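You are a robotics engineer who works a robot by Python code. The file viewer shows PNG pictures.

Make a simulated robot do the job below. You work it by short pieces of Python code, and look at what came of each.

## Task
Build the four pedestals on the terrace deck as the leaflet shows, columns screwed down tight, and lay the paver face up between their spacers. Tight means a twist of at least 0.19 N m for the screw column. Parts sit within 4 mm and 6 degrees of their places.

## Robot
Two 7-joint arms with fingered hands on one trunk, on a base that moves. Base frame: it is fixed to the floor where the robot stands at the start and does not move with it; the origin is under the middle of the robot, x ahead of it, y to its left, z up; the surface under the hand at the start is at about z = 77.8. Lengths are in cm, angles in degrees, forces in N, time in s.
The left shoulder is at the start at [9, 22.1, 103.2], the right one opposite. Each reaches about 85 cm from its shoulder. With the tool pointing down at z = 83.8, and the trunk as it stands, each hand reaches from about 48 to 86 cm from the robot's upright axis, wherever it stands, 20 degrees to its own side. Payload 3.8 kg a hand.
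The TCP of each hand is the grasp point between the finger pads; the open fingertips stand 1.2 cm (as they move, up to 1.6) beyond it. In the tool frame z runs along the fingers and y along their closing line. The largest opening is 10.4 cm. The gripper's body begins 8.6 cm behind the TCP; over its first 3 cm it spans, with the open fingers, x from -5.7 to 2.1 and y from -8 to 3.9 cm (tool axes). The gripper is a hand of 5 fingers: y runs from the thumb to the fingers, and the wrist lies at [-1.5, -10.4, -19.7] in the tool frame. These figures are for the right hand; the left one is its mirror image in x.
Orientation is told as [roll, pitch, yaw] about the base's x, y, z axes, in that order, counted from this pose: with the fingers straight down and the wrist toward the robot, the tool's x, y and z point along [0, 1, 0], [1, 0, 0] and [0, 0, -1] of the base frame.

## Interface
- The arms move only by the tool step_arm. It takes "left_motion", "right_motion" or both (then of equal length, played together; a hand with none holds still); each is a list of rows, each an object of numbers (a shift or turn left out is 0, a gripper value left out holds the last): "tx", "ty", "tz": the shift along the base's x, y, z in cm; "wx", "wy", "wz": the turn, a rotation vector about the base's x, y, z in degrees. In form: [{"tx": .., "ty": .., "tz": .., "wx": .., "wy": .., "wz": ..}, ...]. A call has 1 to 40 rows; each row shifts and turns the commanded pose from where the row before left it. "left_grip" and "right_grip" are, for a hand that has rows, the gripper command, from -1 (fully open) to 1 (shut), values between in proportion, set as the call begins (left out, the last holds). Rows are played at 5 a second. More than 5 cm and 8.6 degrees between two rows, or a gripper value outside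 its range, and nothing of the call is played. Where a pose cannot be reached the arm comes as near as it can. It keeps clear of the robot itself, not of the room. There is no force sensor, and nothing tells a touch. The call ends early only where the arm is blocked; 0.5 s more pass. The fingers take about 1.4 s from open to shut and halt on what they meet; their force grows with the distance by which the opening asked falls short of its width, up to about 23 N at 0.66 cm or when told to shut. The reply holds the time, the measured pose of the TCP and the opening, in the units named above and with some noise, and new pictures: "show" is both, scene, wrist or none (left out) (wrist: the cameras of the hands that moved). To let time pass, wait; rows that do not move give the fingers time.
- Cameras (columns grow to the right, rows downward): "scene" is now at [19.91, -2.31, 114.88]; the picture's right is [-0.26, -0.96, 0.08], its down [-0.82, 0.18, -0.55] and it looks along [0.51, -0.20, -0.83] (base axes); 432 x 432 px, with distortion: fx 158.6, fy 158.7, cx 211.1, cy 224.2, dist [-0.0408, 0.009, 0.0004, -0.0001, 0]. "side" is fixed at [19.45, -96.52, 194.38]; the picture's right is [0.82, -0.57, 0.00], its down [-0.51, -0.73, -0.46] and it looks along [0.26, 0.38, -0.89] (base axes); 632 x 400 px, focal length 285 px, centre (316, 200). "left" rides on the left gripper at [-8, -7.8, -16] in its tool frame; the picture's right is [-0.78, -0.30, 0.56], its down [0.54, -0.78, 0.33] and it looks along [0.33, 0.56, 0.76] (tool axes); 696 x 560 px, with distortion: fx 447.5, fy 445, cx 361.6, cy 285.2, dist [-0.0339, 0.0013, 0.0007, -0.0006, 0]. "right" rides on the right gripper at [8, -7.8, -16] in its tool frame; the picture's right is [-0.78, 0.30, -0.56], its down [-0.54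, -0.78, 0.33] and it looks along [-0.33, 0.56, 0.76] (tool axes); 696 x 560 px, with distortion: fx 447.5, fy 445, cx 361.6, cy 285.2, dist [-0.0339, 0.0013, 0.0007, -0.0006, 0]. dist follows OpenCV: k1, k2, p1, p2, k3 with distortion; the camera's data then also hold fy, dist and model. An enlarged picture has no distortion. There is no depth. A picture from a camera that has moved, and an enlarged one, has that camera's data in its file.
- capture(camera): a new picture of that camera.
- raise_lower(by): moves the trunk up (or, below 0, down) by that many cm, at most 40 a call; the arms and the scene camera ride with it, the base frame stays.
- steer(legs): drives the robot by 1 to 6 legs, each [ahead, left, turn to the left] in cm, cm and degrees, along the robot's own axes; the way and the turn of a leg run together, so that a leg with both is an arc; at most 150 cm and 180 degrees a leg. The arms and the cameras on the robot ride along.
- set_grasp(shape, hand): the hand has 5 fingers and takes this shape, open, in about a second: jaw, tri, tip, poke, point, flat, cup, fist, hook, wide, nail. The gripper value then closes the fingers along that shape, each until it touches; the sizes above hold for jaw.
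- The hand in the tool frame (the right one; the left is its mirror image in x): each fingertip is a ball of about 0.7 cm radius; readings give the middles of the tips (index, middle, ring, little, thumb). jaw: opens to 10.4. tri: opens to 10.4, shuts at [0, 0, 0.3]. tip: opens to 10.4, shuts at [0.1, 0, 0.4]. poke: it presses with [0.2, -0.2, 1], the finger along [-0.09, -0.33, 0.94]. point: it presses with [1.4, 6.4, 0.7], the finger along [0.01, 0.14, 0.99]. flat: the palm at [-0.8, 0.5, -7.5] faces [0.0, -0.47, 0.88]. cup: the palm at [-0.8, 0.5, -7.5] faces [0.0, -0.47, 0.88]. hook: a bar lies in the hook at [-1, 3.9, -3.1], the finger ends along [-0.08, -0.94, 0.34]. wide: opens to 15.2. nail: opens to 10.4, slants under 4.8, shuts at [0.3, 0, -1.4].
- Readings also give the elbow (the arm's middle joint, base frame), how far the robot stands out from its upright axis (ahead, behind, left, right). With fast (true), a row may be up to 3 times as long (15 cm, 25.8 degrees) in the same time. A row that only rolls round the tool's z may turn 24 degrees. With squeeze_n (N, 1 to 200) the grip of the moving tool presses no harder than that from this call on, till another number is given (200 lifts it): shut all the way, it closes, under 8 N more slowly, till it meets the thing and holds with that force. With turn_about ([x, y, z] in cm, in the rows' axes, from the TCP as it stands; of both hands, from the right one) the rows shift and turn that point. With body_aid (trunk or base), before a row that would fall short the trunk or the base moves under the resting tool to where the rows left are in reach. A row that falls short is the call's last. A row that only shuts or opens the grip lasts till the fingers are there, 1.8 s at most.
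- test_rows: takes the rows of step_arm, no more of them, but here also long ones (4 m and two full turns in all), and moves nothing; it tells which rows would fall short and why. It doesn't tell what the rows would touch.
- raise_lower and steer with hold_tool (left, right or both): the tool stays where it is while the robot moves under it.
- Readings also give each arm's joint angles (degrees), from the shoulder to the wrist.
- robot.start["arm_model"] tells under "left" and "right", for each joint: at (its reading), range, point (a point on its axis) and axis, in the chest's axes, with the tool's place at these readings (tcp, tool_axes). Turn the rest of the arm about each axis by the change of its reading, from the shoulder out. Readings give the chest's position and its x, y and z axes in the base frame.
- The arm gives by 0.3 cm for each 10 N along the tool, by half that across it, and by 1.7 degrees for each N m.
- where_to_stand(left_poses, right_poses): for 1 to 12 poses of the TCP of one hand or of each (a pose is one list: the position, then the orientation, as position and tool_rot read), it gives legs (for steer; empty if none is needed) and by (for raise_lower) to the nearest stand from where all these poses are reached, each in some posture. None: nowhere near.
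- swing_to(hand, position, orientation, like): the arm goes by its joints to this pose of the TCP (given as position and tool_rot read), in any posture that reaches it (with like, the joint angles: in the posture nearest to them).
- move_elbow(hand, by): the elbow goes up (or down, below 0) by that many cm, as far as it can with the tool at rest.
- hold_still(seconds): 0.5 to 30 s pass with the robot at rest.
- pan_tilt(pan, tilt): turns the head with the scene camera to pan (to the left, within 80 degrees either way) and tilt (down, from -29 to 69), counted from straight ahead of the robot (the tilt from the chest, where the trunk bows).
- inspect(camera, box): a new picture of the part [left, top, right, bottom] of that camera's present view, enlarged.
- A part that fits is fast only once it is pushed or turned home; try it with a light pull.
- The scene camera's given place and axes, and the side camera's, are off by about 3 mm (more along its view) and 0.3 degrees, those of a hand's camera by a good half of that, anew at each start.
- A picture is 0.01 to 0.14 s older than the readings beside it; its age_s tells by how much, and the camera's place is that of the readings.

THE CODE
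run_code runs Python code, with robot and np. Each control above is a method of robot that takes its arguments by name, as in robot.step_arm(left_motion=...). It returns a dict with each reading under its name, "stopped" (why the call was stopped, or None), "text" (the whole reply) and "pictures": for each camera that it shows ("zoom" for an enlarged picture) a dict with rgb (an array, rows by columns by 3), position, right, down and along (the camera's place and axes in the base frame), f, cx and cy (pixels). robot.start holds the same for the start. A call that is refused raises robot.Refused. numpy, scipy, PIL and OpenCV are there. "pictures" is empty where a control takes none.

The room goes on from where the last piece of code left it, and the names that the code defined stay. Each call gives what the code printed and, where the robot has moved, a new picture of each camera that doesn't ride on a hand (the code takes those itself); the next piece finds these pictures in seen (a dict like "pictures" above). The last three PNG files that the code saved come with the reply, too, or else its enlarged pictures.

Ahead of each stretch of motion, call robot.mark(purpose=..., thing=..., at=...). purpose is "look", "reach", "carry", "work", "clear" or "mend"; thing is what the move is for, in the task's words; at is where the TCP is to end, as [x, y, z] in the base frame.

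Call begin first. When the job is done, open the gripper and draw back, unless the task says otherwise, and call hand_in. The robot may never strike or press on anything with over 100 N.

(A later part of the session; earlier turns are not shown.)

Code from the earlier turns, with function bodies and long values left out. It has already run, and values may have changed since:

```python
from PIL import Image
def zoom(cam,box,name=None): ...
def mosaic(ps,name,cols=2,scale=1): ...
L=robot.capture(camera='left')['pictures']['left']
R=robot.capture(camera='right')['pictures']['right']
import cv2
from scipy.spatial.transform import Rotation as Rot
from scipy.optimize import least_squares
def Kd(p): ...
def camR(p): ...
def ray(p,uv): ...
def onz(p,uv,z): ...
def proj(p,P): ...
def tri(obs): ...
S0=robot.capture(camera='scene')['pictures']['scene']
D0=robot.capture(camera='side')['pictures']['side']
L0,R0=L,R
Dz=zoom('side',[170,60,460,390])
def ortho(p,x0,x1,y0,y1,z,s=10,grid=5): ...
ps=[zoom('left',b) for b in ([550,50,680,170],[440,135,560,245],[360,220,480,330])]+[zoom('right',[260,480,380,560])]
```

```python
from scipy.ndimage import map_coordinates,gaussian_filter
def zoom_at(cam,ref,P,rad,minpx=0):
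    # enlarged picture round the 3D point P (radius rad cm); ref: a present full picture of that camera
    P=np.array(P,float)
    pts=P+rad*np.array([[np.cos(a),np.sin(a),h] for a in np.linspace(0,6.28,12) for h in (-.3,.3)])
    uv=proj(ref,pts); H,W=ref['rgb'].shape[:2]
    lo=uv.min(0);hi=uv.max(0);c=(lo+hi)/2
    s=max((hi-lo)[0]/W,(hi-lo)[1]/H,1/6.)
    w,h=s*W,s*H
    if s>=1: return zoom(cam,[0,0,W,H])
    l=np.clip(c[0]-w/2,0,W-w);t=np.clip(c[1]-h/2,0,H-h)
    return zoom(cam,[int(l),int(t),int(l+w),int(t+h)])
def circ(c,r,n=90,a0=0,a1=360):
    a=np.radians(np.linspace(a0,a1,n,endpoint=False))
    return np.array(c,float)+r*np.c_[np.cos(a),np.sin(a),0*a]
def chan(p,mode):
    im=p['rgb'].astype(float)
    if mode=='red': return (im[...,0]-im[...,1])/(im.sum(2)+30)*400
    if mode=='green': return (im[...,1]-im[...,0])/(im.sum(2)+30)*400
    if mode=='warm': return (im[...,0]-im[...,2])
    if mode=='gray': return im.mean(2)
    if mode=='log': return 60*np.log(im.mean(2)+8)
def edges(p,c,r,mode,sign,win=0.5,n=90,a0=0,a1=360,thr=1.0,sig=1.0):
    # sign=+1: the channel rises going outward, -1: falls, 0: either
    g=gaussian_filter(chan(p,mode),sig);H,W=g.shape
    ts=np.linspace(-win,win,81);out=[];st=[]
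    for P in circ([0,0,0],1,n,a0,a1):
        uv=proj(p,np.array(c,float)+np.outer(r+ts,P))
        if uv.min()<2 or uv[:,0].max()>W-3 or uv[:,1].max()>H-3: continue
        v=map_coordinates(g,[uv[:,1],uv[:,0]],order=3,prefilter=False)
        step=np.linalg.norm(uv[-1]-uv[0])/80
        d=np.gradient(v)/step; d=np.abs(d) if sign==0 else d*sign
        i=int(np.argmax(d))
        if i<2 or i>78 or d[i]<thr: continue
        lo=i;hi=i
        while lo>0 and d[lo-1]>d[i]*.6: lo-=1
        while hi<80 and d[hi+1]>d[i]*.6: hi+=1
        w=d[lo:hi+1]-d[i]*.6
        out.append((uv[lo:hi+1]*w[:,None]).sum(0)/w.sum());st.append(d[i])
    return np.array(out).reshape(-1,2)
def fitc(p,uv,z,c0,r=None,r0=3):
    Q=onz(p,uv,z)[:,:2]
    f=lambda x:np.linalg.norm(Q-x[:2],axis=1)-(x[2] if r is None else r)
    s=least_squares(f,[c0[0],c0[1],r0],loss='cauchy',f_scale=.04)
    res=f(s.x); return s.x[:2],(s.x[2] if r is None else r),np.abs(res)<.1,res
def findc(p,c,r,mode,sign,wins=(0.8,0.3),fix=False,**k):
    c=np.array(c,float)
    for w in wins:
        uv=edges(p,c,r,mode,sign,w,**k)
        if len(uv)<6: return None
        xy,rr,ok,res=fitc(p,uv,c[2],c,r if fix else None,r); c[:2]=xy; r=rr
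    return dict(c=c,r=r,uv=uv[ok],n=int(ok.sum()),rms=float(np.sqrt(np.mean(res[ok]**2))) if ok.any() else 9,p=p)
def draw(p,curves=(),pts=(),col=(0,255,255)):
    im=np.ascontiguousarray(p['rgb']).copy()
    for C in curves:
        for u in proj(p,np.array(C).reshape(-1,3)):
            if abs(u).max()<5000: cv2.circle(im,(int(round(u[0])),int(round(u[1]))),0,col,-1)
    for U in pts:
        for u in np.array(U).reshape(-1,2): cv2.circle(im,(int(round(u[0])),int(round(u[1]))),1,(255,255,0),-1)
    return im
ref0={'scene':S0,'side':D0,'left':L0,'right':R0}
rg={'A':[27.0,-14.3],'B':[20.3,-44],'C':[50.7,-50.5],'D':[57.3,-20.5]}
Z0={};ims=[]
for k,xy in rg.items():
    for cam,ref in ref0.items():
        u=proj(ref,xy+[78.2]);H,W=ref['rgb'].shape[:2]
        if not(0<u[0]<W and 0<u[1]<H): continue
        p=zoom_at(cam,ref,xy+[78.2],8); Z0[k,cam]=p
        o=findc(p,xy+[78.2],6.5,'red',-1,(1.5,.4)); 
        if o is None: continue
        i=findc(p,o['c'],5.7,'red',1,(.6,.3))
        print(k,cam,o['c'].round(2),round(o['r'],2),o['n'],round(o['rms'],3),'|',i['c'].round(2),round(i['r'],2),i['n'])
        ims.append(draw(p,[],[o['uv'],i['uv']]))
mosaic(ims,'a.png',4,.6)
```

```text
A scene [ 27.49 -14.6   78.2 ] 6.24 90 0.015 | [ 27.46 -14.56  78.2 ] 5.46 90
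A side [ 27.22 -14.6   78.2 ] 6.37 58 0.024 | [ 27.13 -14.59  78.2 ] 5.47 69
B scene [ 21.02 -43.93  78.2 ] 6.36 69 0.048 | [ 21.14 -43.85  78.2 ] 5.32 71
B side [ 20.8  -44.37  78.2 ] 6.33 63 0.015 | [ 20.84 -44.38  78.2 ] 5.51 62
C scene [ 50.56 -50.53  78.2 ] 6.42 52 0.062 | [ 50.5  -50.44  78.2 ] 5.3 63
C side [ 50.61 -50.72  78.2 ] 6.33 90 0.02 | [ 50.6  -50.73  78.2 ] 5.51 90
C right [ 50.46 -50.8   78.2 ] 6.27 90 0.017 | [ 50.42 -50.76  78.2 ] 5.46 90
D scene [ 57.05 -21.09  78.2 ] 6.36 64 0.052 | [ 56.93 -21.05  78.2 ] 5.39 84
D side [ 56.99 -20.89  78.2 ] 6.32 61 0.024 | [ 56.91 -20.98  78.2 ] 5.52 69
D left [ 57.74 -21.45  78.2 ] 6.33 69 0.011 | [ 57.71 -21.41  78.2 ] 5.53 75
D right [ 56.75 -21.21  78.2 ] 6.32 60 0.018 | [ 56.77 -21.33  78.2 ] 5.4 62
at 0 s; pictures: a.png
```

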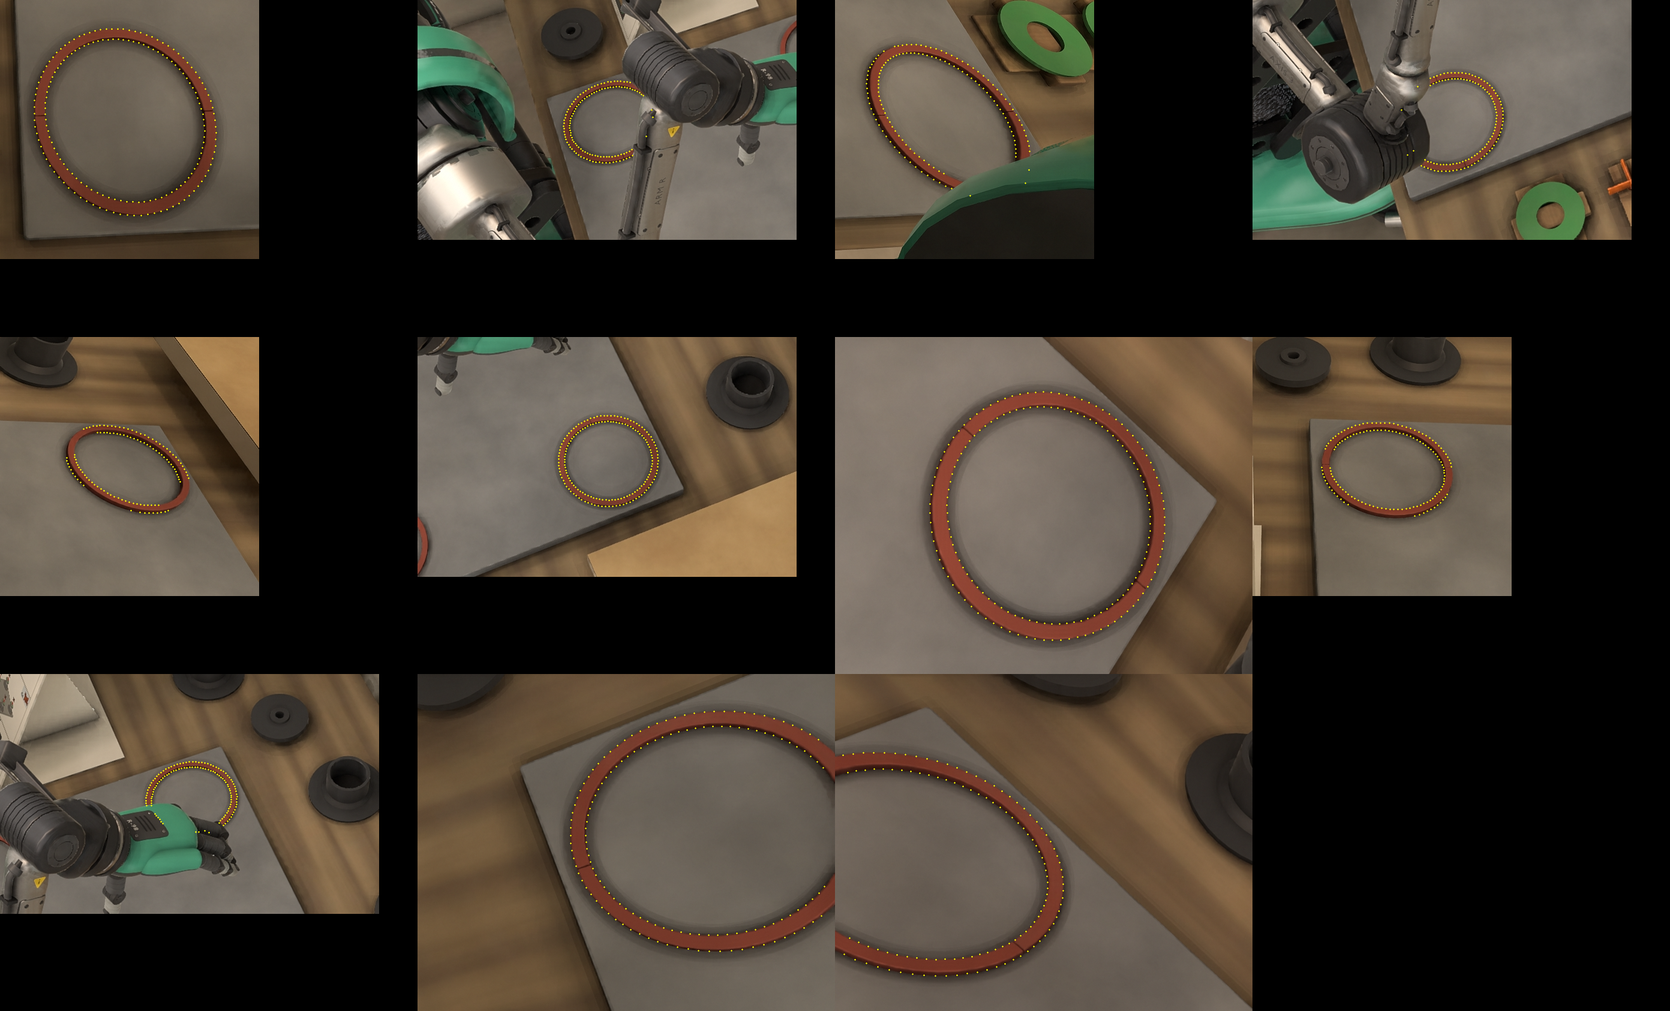

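```python
for cam in ['left','left','left','right','right','scene','scene']:
    r=robot.capture(camera=cam);p=r['pictures'][cam]
    print(cam,p['position'],p['along'],[k for k in r.keys()][:30] if cam=='scene' else '')
print(r['text'])
for k in [('D','left'),('D','right'),('C','right'),('A','scene'),('D','scene')]: print(k,{a:b for a,b in Z0[k].items() if a!='rgb'})
t=robot.test_rows(right_motion=[{'tz':-10}]);print(t['text'],t.keys())
t=robot.where_to_stand(right_poses=[[72,-52,81,0,0,0]]);print(t['text'],t.keys())
```

```text
left [ 41.58 -15.31 125.11] [ 0.5558  0.335  -0.7609] 
left [ 41.58 -15.31 125.11] [ 0.5558  0.335  -0.7609] 
left [ 41.58 -15.31 125.11] [ 0.5558  0.335  -0.7609] 
right [ 32.72 -37.88 122.06] [ 0.5557 -0.3324 -0.762 ] 
right [ 32.72 -37.88 122.06] [ 0.5557 -0.3324 -0.762 ] 
scene [ 19.91  -2.31 114.88] [ 0.5121 -0.205  -0.8341] ['stopped', 'text', 'taken', 'pictures']
scene [ 19.91  -2.31 114.88] [ 0.5121 -0.205  -0.8341] ['stopped', 'text', 'taken', 'pictures']
taken
('D', 'left') {'position': array([ 41.58, -15.31, 125.11]), 'right': array([-0.2958, -0.7756, -0.5576]), 'down': array([-0.777 ,  0.5349, -0.332 ]), 'along': array([ 0.5558,  0.335 , -0.7609]), 'f': 1420.7, 'cx': -389.8, 'cy': 262.6, 'age_s': 0.029}
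('D', 'right') {'position': array([ 32.72, -37.88, 122.06]), 'right': array([ 0.2972, -0.7765,  0.5555]), 'down': array([-0.7764, -0.5352, -0.3327]), 'along': array([ 0.5557, -0.3324, -0.762 ]), 'f': 1375.6, 'cx': 1147.8, 'cy': 745.6, 'age_s': 0.024}
('C', 'right') {'position': array([ 32.72, -37.88, 122.06]), 'right': array([ 0.2972, -0.7765,  0.5555]), 'down': array([-0.7764, -0.5352, -0.3327]), 'along': array([ 0.5557, -0.3324, -0.762 ]), 'f': 1579.8, 'cx': 668.8, 'cy': 32.9, 'age_s': 0.024}
('A', 'scene') {'position': array([ 19.91,  -2.31, 114.88]), 'right': array([-0.2606, -0.9624,  0.0766]), 'down': array([-0.8184,  0.1781, -0.5463]), 'along': array([ 0.5121, -0.205 , -0.8341]), 'f': 905.2, 'cx': 36.1, 'cy': -96.0, 'age_s': 0.02}
('D', 'scene') {'position': array([ 19.91,  -2.31, 114.88]), 'right': array([-0.2606, -0.9624,  0.0766]), 'down': array([-0.8184,  0.1781, -0.5463]), 'along': array([ 0.5121, -0.205 , -0.8341]), 'f': 938.6, 'cx': 126.3, 'cy': 456.6, 'age_s': 0.02}
every row is in reach
right fingertips at the last pose, as now bent (base frame): [[46.3, -45.3, 95.8], [46.4, -47.0, 95.7], [46.4, -48.7, 96.1], [46.2, -50.2, 98.0], [34.6, -45.9, 95.9]] dict_keys(['stopped', 'text', 'every row is in reach', 'right fingertips at the last pose, as now bent (base frame)', 'pictures'])
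legs: [[0.0, -22.5, 0.0], [0.0, 0.0, 15.0]]
by: 0.0 dict_keys(['stopped', 'text', 'legs', 'by', 'pictures'])
at 0 s; pictures: scene, side
```

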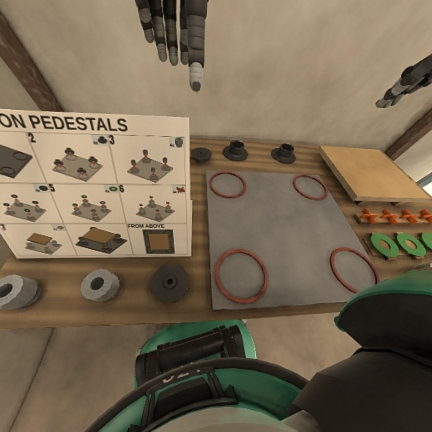

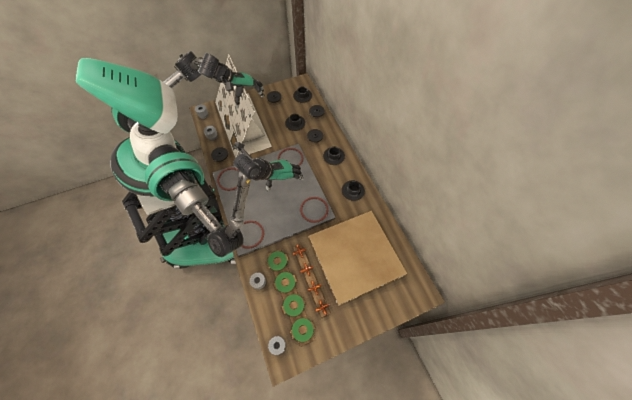

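```python
parts={'b1':[72,-52.2,78],'b2':[76.5,-31,78],'b3':[72.3,-1.5,78],'b4':[87,13.5,78],
 'h1':[75,-15.3,78.5],'h2':[85.8,-2.5,78.5],'h3':[72,20.5,78.5],'h4':[29,2,78.5],
 'c1':[32.5,17,82],'c2':[35.5,32.5,82],'c3':[14.2,-64.3,82],'c4':[8.7,-88,82]}
for k,P in parts.items():
    for cam,ref in ref0.items():
        u=proj(ref,P);H,W=ref['rgb'].shape[:2]
        if not(0<u[0]<W and 0<u[1]<H): continue
        Z0[k,cam]=zoom_at(cam,ref,P,7)
print(list(Z0))
def gridim(p,st=50,gam=1.0):
    im=(255*(p['rgb']/255.)**gam).astype(np.uint8).copy()
    for x in range(0,im.shape[1],st): im[::3,x]=(0,255,255); cv2.putText(im,str(x),(x+2,10),0,.35,(255,255,0),1)
    for y in range(st,im.shape[0],st): im[y,::3]=(0,255,255); cv2.putText(im,str(y),(2,y-2),0,.35,(255,255,0),1)
    return im
mosaic([gridim(Z0[k],100,.7) for k in [('b2','left'),('b2','right'),('h1','left'),('h1','right')]],'a.png',2)
```

```text
[('A', 'scene'), ('A', 'side'), ('B', 'scene'), ('B', 'side'), ('C', 'scene'), ('C', 'side'), ('C', 'right'), ('D', 'scene'), ('D', 'side'), ('D', 'left'), ('D', 'right'), ('b1', 'scene'), ('b1', 'side'), ('b1', 'right'), ('b2', 'scene'), ('b2', 'side'), ('b2', 'left'), ('b2', 'right'), ('b3', 'scene'), ('b3', 'side'), ('b3', 'left'), ('b4', 'scene'), ('b4', 'side'), ('b4', 'left'), ('h1', 'scene'), ('h1', 'side'), ('h1', 'left'), ('h1', 'right'), ('h2', 'scene'), ('h2', 'side'), ('h2', 'left'), ('h3', 'scene'), ('h3', 'side'), ('h3', 'left'), ('h4', 'scene'), ('h4', 'side'), ('c1', 'scene'), ('c1', 'side'), ('c2', 'side'), ('c3', 'side'), ('c4', 'side')]
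at 0 s; pictures: a.png
```

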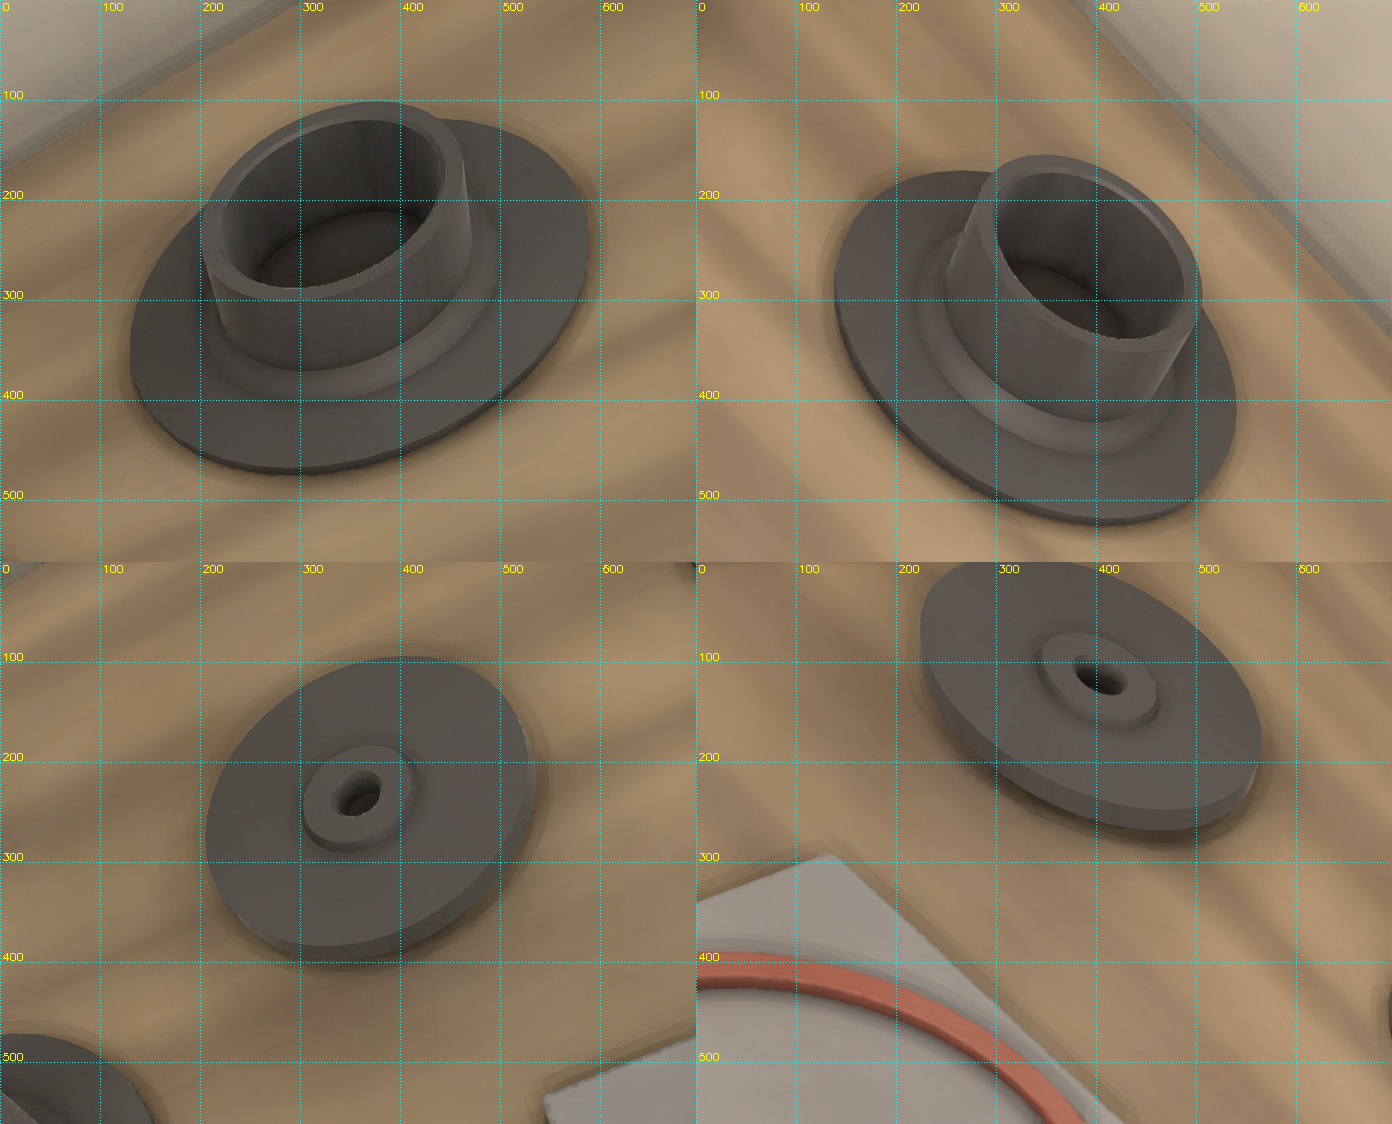

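```python
def rel(p):
    im=gaussian_filter(p['rgb'].astype(float),(0.8,0.8,0)); return (im[...,0]-im[...,2])/(im.sum(2)+20)
def outline(p,P,thr=None,up=3,mode='warm',show=False):
    # outline of the grey/black blob round the projection of P
    im=gaussian_filter(p['rgb'].astype(float),(0.8,0.8,0))
    g=(im[...,0]-im[...,2])/(im.sum(2)+20) if mode=='warm' else -(im[...,1]-im[...,0])/(im.sum(2)+20)
    u=proj(p,P);H,W=g.shape
    ui=np.clip(u.round().astype(int),[6,6],[W-7,H-7])
    gin=np.median(g[ui[1]-5:ui[1]+6,ui[0]-5:ui[0]+6])
    gout=np.percentile(g,70)
    t=(gin+gout)/2 if thr is None else thr
    G=cv2.resize(g,None,fx=up,fy=up,interpolation=cv2.INTER_LINEAR)
    m=(G<t).astype(np.uint8)
    m=cv2.morphologyEx(m,cv2.MORPH_OPEN,np.ones((7,7),np.uint8))
    cs,_=cv2.findContours(m,cv2.RETR_LIST,cv2.CHAIN_APPROX_NONE)
    cs=[c for c in cs if cv2.pointPolygonTest(c,(float(u[0]*up),float(u[1]*up)),False)>0]
    if not cs: return np.zeros((0,2))
    c=max(cs,key=cv2.contourArea)[:,0].astype(float)
    c=(c+.5)/up-.5
    c=c[(c[:,0]>2)&(c[:,1]>2)&(c[:,0]<W-3)&(c[:,1]<H-3)]
    return c[::max(1,len(c)//100)]
OL={};ims=[]
use=[('b1','scene'),('b1','side'),('b1','right'),('b2','scene'),('b2','side'),('b2','left'),('b2','right'),('b3','side'),('b3','left'),('b4','side'),('h1','side'),('h1','left'),('h1','right'),('h2','side'),('h2','left'),('h3','side'),('h4','scene'),('h4','side'),('c1','scene'),('c1','side'),('c2','side'),('c3','side'),('c4','side')]
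for k in use:
    P=np.array(parts[k[0]],float)
    OL[k]=outline(Z0[k],P)
    ims.append(draw(Z0[k],[],[OL[k]]))
mosaic(ims,'a.png',6,.4)
```

```text
at 0 s; pictures: a.png
```

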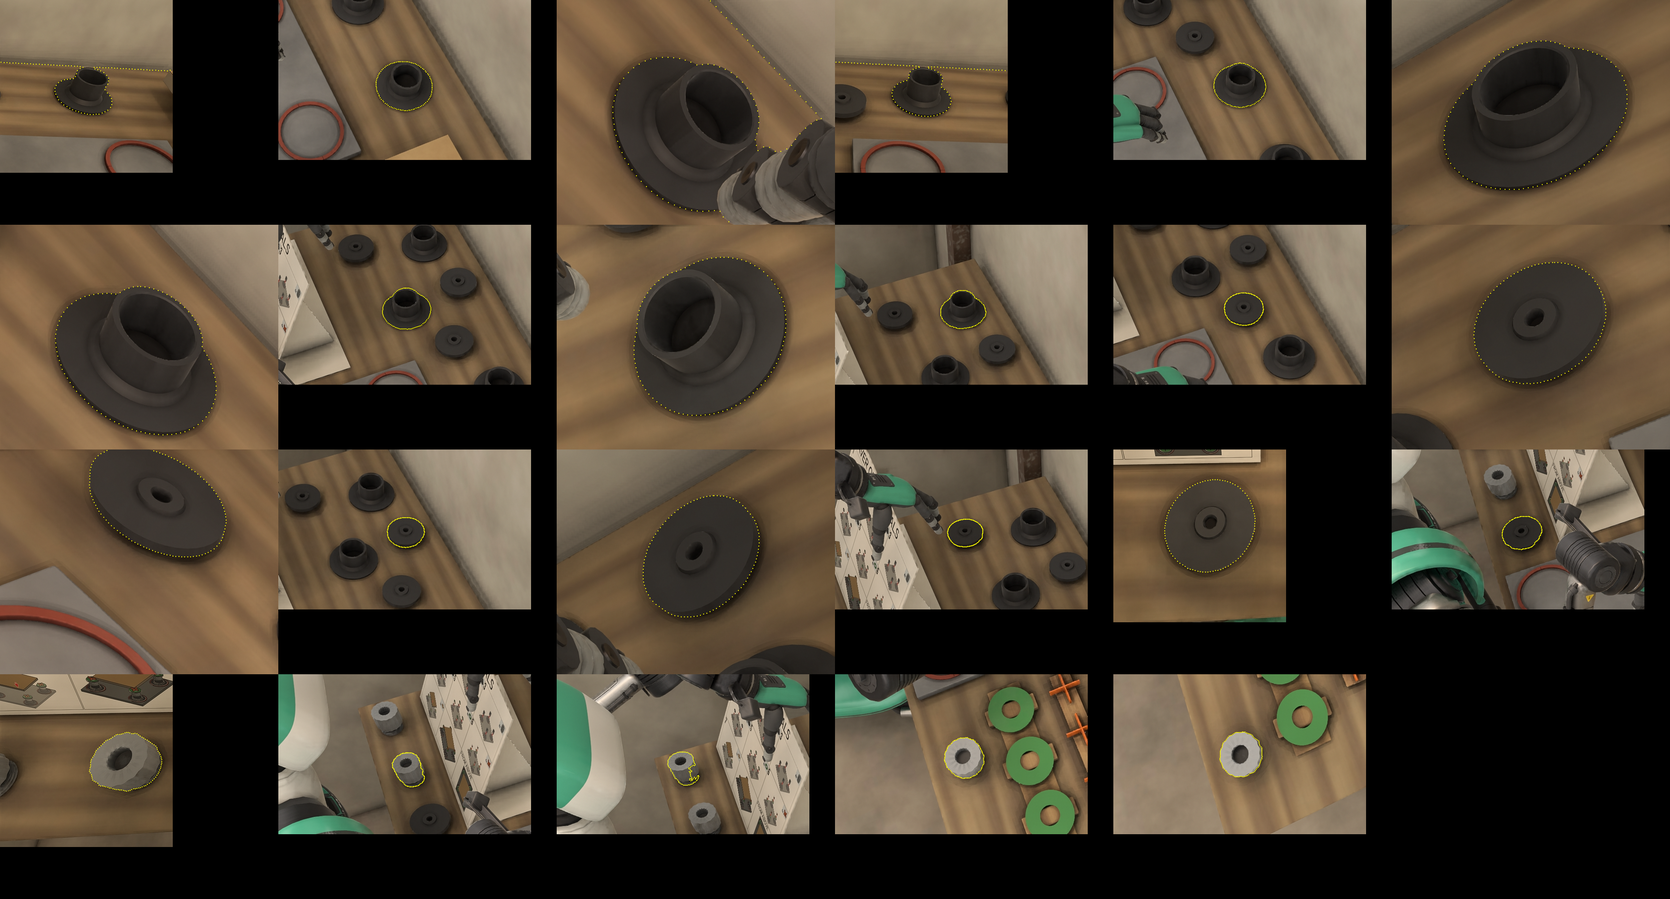

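```python
def corr(p,d):
    q=dict(p);M=camR(p);q['position']=np.array(p['position'])+d[:3]@M
    M2=Rot.from_rotvec(np.radians(d[3:6])@M).apply(M)
    q['right'],q['down'],q['along']=M2;return q
def nrm(p,uv):
    return ray(p,uv)@camR(p).T
def sil(o,V,c,prof):
    # least (distance - radius) along a profile of (r,z) circles about the upright axis at c; V world rays
    prof=np.array(prof,float)
    t=(prof[None,:,1]-o[2])/V[:,2:3]
    dx=o[0]+V[:,0:1]*t-c[0];dy=o[1]+V[:,1:2]*t-c[1]
    return (np.hypot(dx,dy)-prof[None,:,0]).min(1)
def cyl(r,z0,z1,n=12): return [(r,z) for z in np.linspace(z0,z1,n)]
def ringpts(p,c,zt=78.2):
    d=np.array(c[:2])-p['position'][:2];a=np.degrees(np.arctan2(d[1],d[0]))
    o=findc(p,list(c[:2])+[zt],6.3,'red',-1,(.8,.3))
    if o is None: return None
    uo=edges(p,o['c'],6.3,'red',-1,.3,40,a-85,a+85); ui=edges(p,o['c'],5.5,'red',1,.3,40,a+95,a+265)
    return uo,ui
RP={k:ringpts(Z0[k],rg[k[0]]) for k in Z0 if k[0] in 'ABCD'}
def ringpos(x):
    cx,cy,th,s=x;th=np.radians(th);u=np.array([np.cos(th),np.sin(th)]);v=np.array([-u[1],u[0]]);c=np.array([cx,cy])
    return {'A':c-s/2*u+s/2*v,'B':c-s/2*u-s/2*v,'C':c+s/2*u-s/2*v,'D':c+s/2*u+s/2*v}
names=dict(zt=76.2,zr=78.2,Ro=6.3,Ri=5.5,Rf=5.3,tf=.3,Rc=2.9,Hb=4.5,Rh=4.2,h0=1.5,h1=2.3,Rk=3,Hk=7,Hk0=2.3,Rt=2.4,rx=39,ry=-32.7,rth=-12.3,rs=30.4)
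for k,P in parts.items(): names[k+'x']=P[0];names[k+'y']=P[1]
for c in ref0:
    for i in range(6): names[c+str(i)]=0.
keys=list(names)
N={k:nrm(Z0[k],OL[k]) for k in OL if k not in[('c2','side'),('h4','side')] or True}
NR={k:(nrm(Z0[k],v[0]),nrm(Z0[k],v[1])) for k,v in RP.items()}
def profs(v):
    zt=v['zt']
    return {'b':cyl(v['Rf'],zt,zt+v['tf'],3)+cyl(v['Rc'],zt,zt+v['Hb']),'h':cyl(v['Rh'],zt+v['h0'],zt+v['h1'],4),'c':cyl(v['Rk'],zt+v['Hk0'],zt+v['Hk'],16)+cyl(v['Rt'],zt,zt+v['Hk0'],6)}
def resid(x,parts_only=False):
    v=dict(zip(keys,x));out=[];C={}
    for c in ref0:
        d=np.array([v[c+str(i)] for i in range(6)]);q=corr(ref0[c],d);C[c]=(q['position'],camR(q))
    pr=profs(v);rp=ringpos([v['rx'],v['ry'],v['rth'],v['rs']]);det={}
    for k,n in N.items():
        o,M=C[k[1]];e=sil(o,n@M,[v[k[0]+'x'],v[k[0]+'y']],pr[k[0][0]]);out.append(e/.04);det[k]=e
    for k,(no,ni) in NR.items():
        o,M=C[k[1]];e=np.r_[sil(o,no@M,rp[k[0]],[(v['Ro'],v['zr'])]),sil(o,ni@M,rp[k[0]],[(v['Ri'],v['zr'])])];out.append(e/.04);det[k]=e
    if parts_only: return det
    e=np.concatenate(out);e=np.sign(e)*np.sqrt(np.log1p(e*e))*.4
    pri=[v[c+str(i)]/(.25 if c in('left','right') else .3) for c in ref0 for i in range(6)]
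    return np.r_[e,pri,(v['zr']-78.2)/.2,(v['Rt']-2.4)/.3,(v['Hk0']-2.3)/.5]
s=least_squares(resid,[names[k] for k in keys],max_nfev=150)
V0=dict(zip(keys,s.x));print({k:round(float(x),2) for k,x in V0.items()})
print({k:round(float(np.median(abs(e))),3) for k,e in resid(s.x,True).items()})
print(ringpos([V0[k] for k in('rx','ry','rth','rs')]))
```

```text
{'zt': 76.22, 'zr': 78.17, 'Ro': 6.27, 'Ri': 5.55, 'Rf': 5.48, 'tf': 0.14, 'Rc': 2.96, 'Hb': 3.91, 'Rh': 4.17, 'h0': 0.98, 'h1': 1.71, 'Rk': 2.93, 'Hk': 5.01, 'Hk0': 1.69, 'Rt': 2.32, 'rx': 39.03, 'ry': -32.81, 'rth': -12.2, 'rs': 30.42, 'b1x': 71.92, 'b1y': -52.66, 'b2x': 76.45, 'b2y': -31.41, 'b3x': 72.5, 'b3y': -1.81, 'b4x': 87.27, 'b4y': 12.93, 'h1x': 75.55, 'h1y': -16.22, 'h2x': 86.19, 'h2y': -2.68, 'h3x': 72.66, 'h3y': 20.16, 'h4x': 29.6, 'h4y': 1.62, 'c1x': 31.8, 'c1y': 15.34, 'c2x': 34.28, 'c2y': 31.95, 'c3x': 14.09, 'c3y': -64.32, 'c4x': 8.45, 'c4y': -88.03, 'scene0': 0.07, 'scene1': -0.16, 'scene2': -0.24, 'scene3': -0.28, 'scene4': -0.02, 'scene5': -0.14, 'side0': 0.28, 'side1': 0.16, 'side2': 0.28, 'side3': -0.01, 'side4': -0.04, 'side5': 0.18, 'left0': -0.01, 'left1': 0.3, 'left2': -0.02, 'left3': -0.23, 'left4': 0.13, 'left5': 0.41, 'right0': 0.13, 'right1': -0.13, 'right2': -0.05, 'right3': -0.01, 'right4': 0.02, 'right5': 0.07}
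{('b1', 'scene'): 0.733, ('b1', 'side'): 0.017, ('b1', 'right'): 0.041, ('b2', 'scene'): 0.556, ('b2', 'side'): 0.023, ('b2', 'left'): 0.014, ('b2', 'right'): 0.017, ('b3', 'side'): 0.027, ('b3', 'left'): 0.02, ('b4', 'side'): 0.061, ('h1', 'side'): 0.021, ('h1', 'left'): 0.012, ('h1', 'right'): 0.014, ('h2', 'side'): 0.023, ('h2', 'left'): 0.008, ('h3', 'side'): 0.04, ('h4', 'scene'): 0.015, ('h4', 'side'): 0.163, ('c1', 'scene'): 0.034, ('c1', 'side'): 0.05, ('c2', 'side'): 0.151, ('c3', 'side'): 0.032, ('c4', 'side'): 0.034, ('A', 'scene'): 0.006, ('A', 'side'): 0.017, ('B', 'scene'): 0.007, ('B', 'side'): 0.006, ('C', 'scene'): 0.009, ('C', 'side'): 0.011, ('C', 'right'): 0.007, ('D', 'scene'): 0.012, ('D', 'side'): 0.013, ('D', 'left'): 0.006, ('D', 'right'): 0.005}
{'A': array([ 27.37929537, -14.73334073]), 'B': array([ 20.95219379, -44.4669808 ]), 'C': array([ 50.68583386, -50.89408238]), 'D': array([ 57.11293544, -21.16044231])}
at 0 s; pictures: none, as the robot has not moved
```

```python
CD={c:np.array([V0[c+str(i)] for i in range(6)]) for c in ref0}
def cp(k): return corr(Z0[k],CD[k[1]])
def pxy(k): return [V0[k+'x'],V0[k+'y']]
def over(p,xy,prof,gam=.7):
    q=dict(p);q['rgb']=(255*(p['rgb']/255.)**gam).astype(np.uint8)
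    return draw(q,[circ([xy[0],xy[1],z],r,120) for r,z in prof])
zt=76.2
ims=[over(cp(('b2',c)),pxy('b2'),[(5.48,zt),(5.48,zt+.3),(2.96,zt+3.91),(2.5,zt+3.91),(2.96,zt+1)]) for c in('left','right')]
Zc1=zoom_at('scene',S0,[31.8,15.3,79],4.5);Zc1s=zoom_at('side',D0,[31.8,15.3,79],4.5);Zc2=zoom('scene',[0,255,72,327])
pc=[(2.93,zt+5.01),(1.2,zt+5.01),(2.93,zt+1.69),(2.32,zt)]
ims+=[over(corr(Zc1,CD['scene']),pxy('c1'),pc),over(corr(Zc2,CD['scene']),pxy('c2'),pc),over(corr(Zc1s,CD['side']),pxy('c1'),pc)]
rp=ringpos([V0[k] for k in('rx','ry','rth','rs')])
p=zoom_at('right',R0,[55,-51,78],2);ims.append(over(corr(p,CD['right']),rp['C'],[(5.55,78.17),(5.55,77.8),(6.27,78.17)]))
mosaic(ims,'a.png',2)
```

```text
at 0 s; pictures: a.png
```

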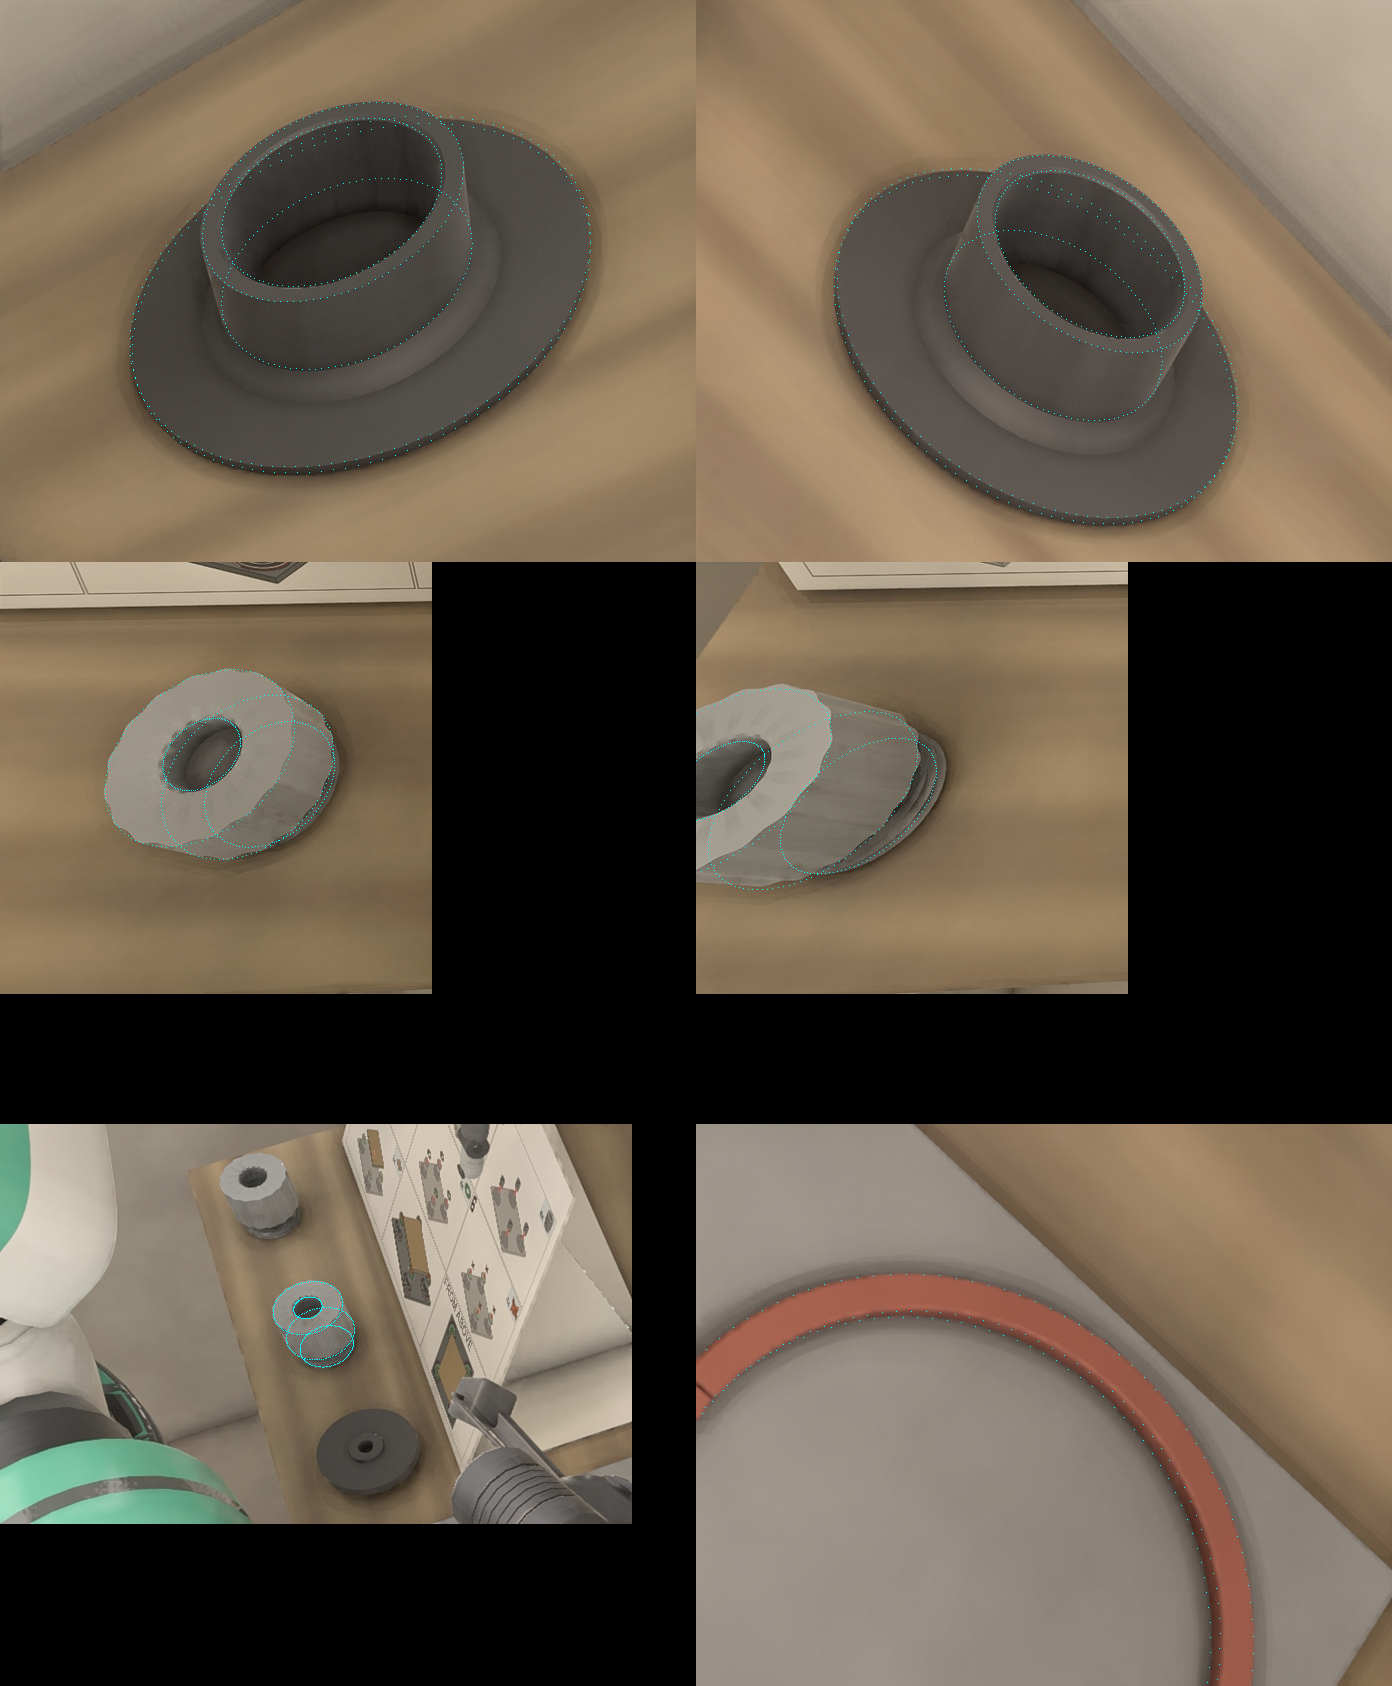

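```python
AM=robot.start['arm_model']
R00=np.array([[0,1,0],[1,0,0],[0,0,-1.]]).T
def rotm(a,t):
    K=np.array([[0,-a[2],a[1]],[a[2],0,-a[0]],[-a[1],a[0],0]]);return np.eye(3)+np.sin(t)*K+(1-np.cos(t))*K@K
AMn={h:dict(at=np.array(m['at']),rng=np.array(m['range']),P=np.array(m['point']),A=np.array(m['axis'])/np.linalg.norm(m['axis'],axis=1)[:,None],tcp=np.array(m['tcp']),T=np.array(m['tool_axes']).T) for h,m in AM.items()}
def fk(h,q):
    m=AMn[h];Rm=np.eye(3);t=np.zeros(3);P=[];A=[]
    for i in range(7):
        p=Rm@m['P'][i]+t;a=Rm@m['A'][i];P.append(p);A.append(a)
        Q=rotm(a,np.radians(q[i]-m['at'][i]));Rm=Q@Rm;t=Q@(t-p)+p
    return Rm@m['tcp']+t,Rm@m['T'],np.array(P),np.array(A)
def toolR(rpy): return Rot.from_euler('xyz',rpy,degrees=True).as_matrix()@R00
def rpy_of(Rm): return Rot.from_matrix(Rm@R00.T).as_euler('xyz',degrees=True)
def ik(h,pos,Rt,q0,chest,it=60,mid=0.03):
    cp_,cR=chest;pos=cR.T@(np.array(pos)-cp_);Rt=cR.T@Rt;m=AMn[h];q=np.array(q0,float);lo,hi=m['rng'].T
    for k in range(it):
        p,Rm,P,A=fk(h,q)
        e=np.r_[pos-p,Rot.from_matrix(Rt@Rm.T).as_rotvec()*20]
        if np.linalg.norm(e)<.02 and k>5: break
        J=np.r_[np.cross(A,p-P).T,A.T*20]
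        act=np.ones(7)
        for _ in range(2):
            Ja=J*act;Ji=Ja.T@np.linalg.inv(Ja@Ja.T+np.eye(6)*1.0)
            g=-((q-(lo+hi)/2)/((hi-lo)/2))**3*mid*act*(k<it-10)
            dq=Ji@e+(np.eye(7)-Ji@Ja)@g
            dq*=min(1,.3/max(abs(dq).max(),1e-9));qn=q+np.degrees(dq)
            bad=(qn<lo)|(qn>hi)
            if not bad.any(): break
            act[bad]=0
        q=np.clip(qn,lo,hi)
    p,Rm,P,A=fk(h,q)
    return q,np.linalg.norm(np.r_[pos-p,Rot.from_matrix(Rt@Rm.T).as_rotvec()*20]),P@cR.T+cp_
ch0=(np.array(robot.start['chest position']),np.array(robot.start['chest axes']).T)
TH=V0['rth'];TO=np.array([V0['rx'],V0['ry']]);Rt2=np.array([[np.cos(np.radians(TH)),-np.sin(np.radians(TH))],[np.sin(np.radians(TH)),np.cos(np.radians(TH))]])
def T2W(u,v,z=None):
    w=TO+Rt2@[u,v];return w if z is None else np.r_[w,z]
def W2T(P): return np.r_[Rt2.T@(np.array(P[:2])-TO),P[2:]]
for k in parts: print(k,W2T(pxy(k)).round(1))
Zl=zoom('side',[180,40,340,170]);Zp=zoom('side',[290,195,450,320]);Zps=zoom('scene',[315,130,432,247])
Image.fromarray(gridim(Zl,50)).resize((1264,800)).save('a.png');Image.fromarray(gridim(Zp,50)).resize((1264,800)).save('b.png');Image.fromarray(gridim(Zps,50)).resize((864,864)).save('c.png')
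```

```text
b1 [ 36.3 -12.4]
b2 [36.3  9.3]
b3 [26.2 37.4]
b4 [37.5 54.9]
h1 [32.2 23.9]
h2 [39.7 39.4]
h3 [21.7 58.9]
h4 [-16.5  31.7]
c1 [-17.2  45.5]
c2 [-18.3  62.3]
c3 [-17.7 -36.1]
c4 [-18.2 -60.4]
at 0 s; pictures: a.png, b.png, c.png
```

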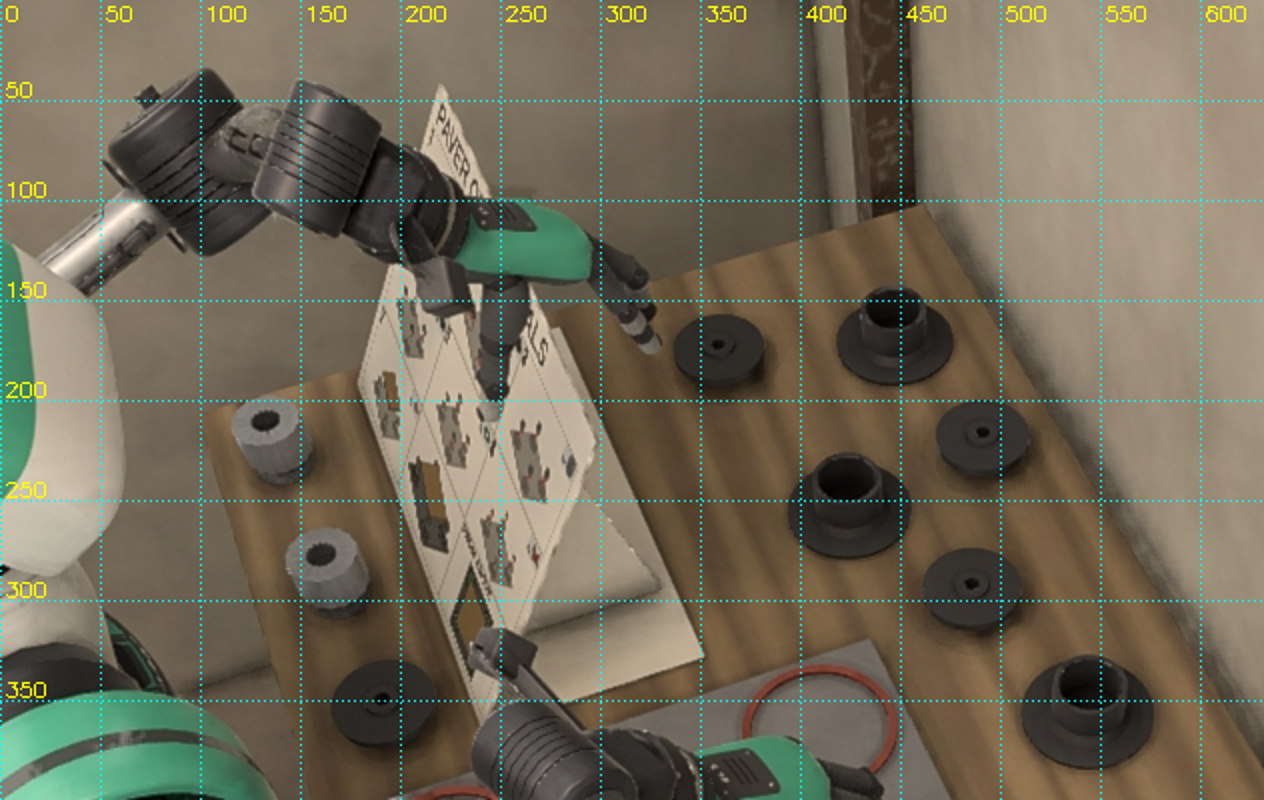

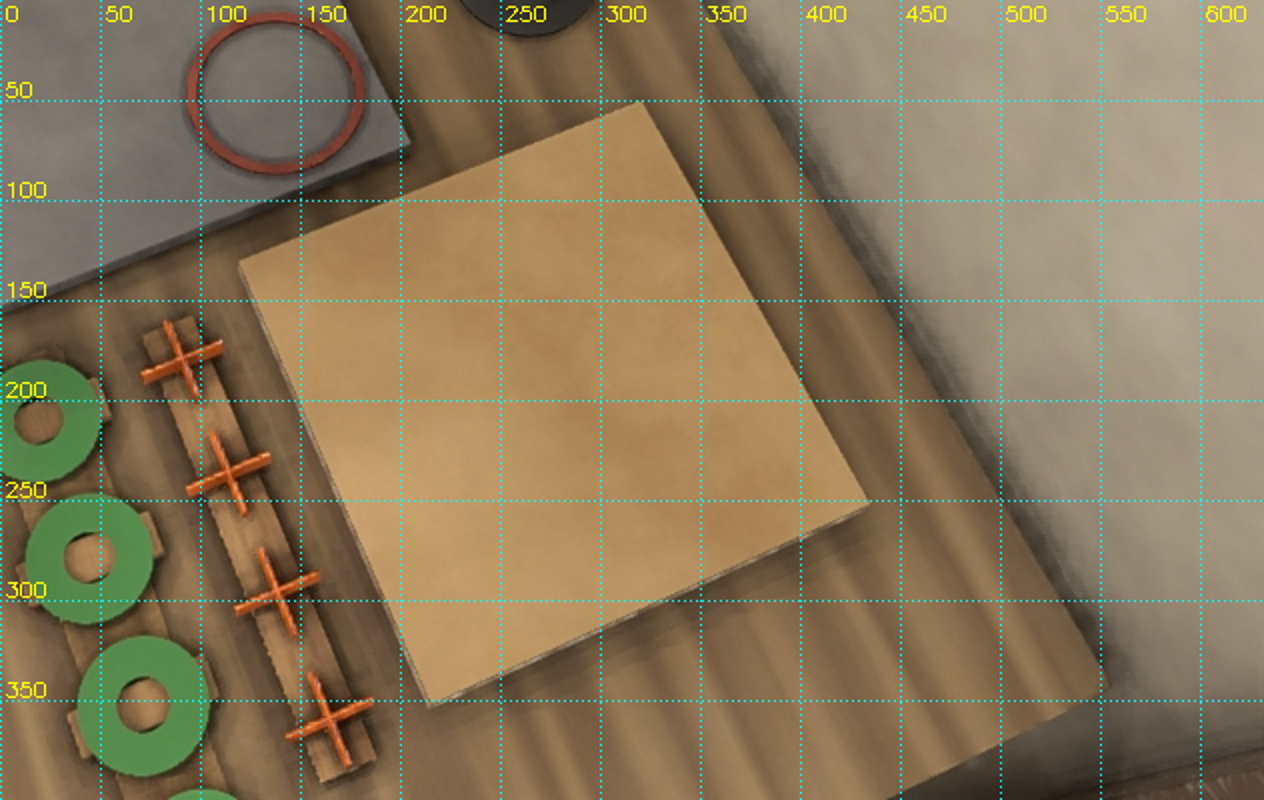

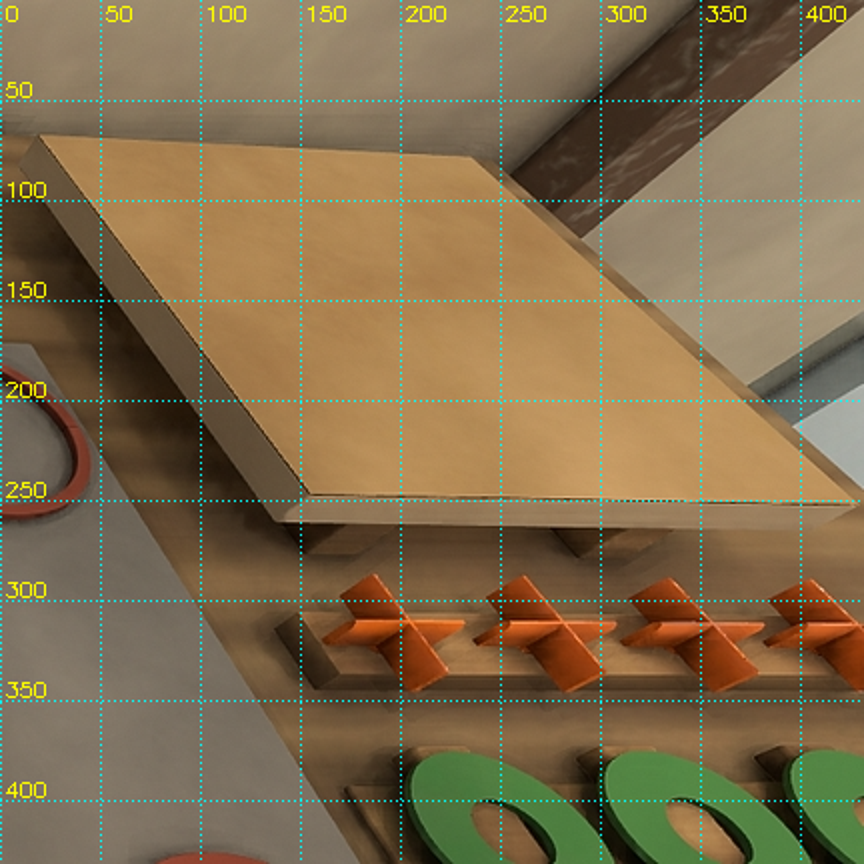

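```python
cs=lambda p:corr(p,CD['scene']);cd=lambda p:corr(p,CD['side'])
for nm,a,b in [('pav FL',[321,50],[20,67]),('pav FR',[434.5,251.5],[235.5,78]),('pav NR',[213.5,352],[429,252]),('pav NL',[119,130],[154.5,247]),('sp1',[91.5,179],[201,310.5]),('sp2',[114.5,236],[277,311]),('sp3',[138.5,296],[353,312]),('sh1',[19,209],[252,415])]:
    X,e=tri([(cd(Zp),a),(cs(Zps),b)]);print(nm,W2T(X).round(2),e)
X,e=tri([(cd(Zl),[298,222]),(cs(S0),[189.5,117.5]),(corr(L0,CD['left']),[437,373])]);print('leaf top right',W2T(X).round(1),e)
print('leaf top left',W2T(onz(cd(Zl),[220,42],X[2])).round(1))
for nm,a in [('leaf bot left',[178,191]),('foot far right',[351,328]),('foot far left',[275,163]),('tab FL',[462,101]),('tab NL',[102,206])]: print(nm,W2T(onz(cd(Zl),a,76.3)).round(1))
print('leaf bot right',W2T(onz(cs(S0),[191,256],76.3)).round(1),'tab FR',W2T(onz(cd(Zp),[554,343],76.2)).round(1))
print('paver bottom NL', [ (z,W2T(onz(cs(Zps),[137,260.5],z)).round(2)) for z in (78,78.5,79,79.5)])
print('batten', [W2T(onz(cs(Zps),a,76.2)).round(1) for a in ([152,277],[174,277],[292,279],[316,279])])
print('robot',W2T([0,0]))
```

```text
pav FL [ 37.3  -27.13  81.45] [np.float64(0.04), np.float64(0.04)]
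pav FR [ 37.24 -56.69  81.46] [np.float64(0.0), np.float64(0.0)]
pav NR [  7.47 -56.65  81.43] [np.float64(0.08), np.float64(0.08)]
pav NL [  7.6  -27.    81.38] [np.float64(0.03), np.float64(0.03)]
sp1 [  2.12 -30.9   78.78] [np.float64(0.04), np.float64(0.04)]
sp2 [  2.12 -38.93  78.73] [np.float64(0.08), np.float64(0.08)]
sp3 [  2.03 -46.93  78.8 ] [np.float64(0.07), np.float64(0.07)]
sh1 [ -7.88 -30.5   77.35] [np.float64(0.09), np.float64(0.09)]
leaf top right [  5.1  27.  102.3] [np.float64(0.13), np.float64(0.01), np.float64(0.13)]
leaf top left [  5.   68.9 102.3]
leaf bot left [-10.1  69.4  76.3]
foot far right [ 9.  27.1 76.3]
foot far left [ 8.4 69.4 76.3]
tab FL [47.1 71.4 76.3]
tab NL [-23.7  71.2  76.3]
leaf bot right [-9.8 27.1 76.3] tab FR [ 46.9 -71.6  76.2]
paver bottom NL [(78, array([  8.95, -29.17,  78.  ])), (78.5, array([  8.49, -28.44,  78.5 ])), (79, array([  8.03, -27.7 ,  79.  ])), (79.5, array([  7.57, -26.96,  79.5 ]))]
batten [array([  8.4, -32.2,  76.2]), array([  8.4, -34.7,  76.2]), array([  8.3, -48.5,  76.2]), array([  8.4, -51.4,  76.2])]
robot [-45.08422188  23.82632376]
at 0 s; pictures: none, as the robot has not moved
```

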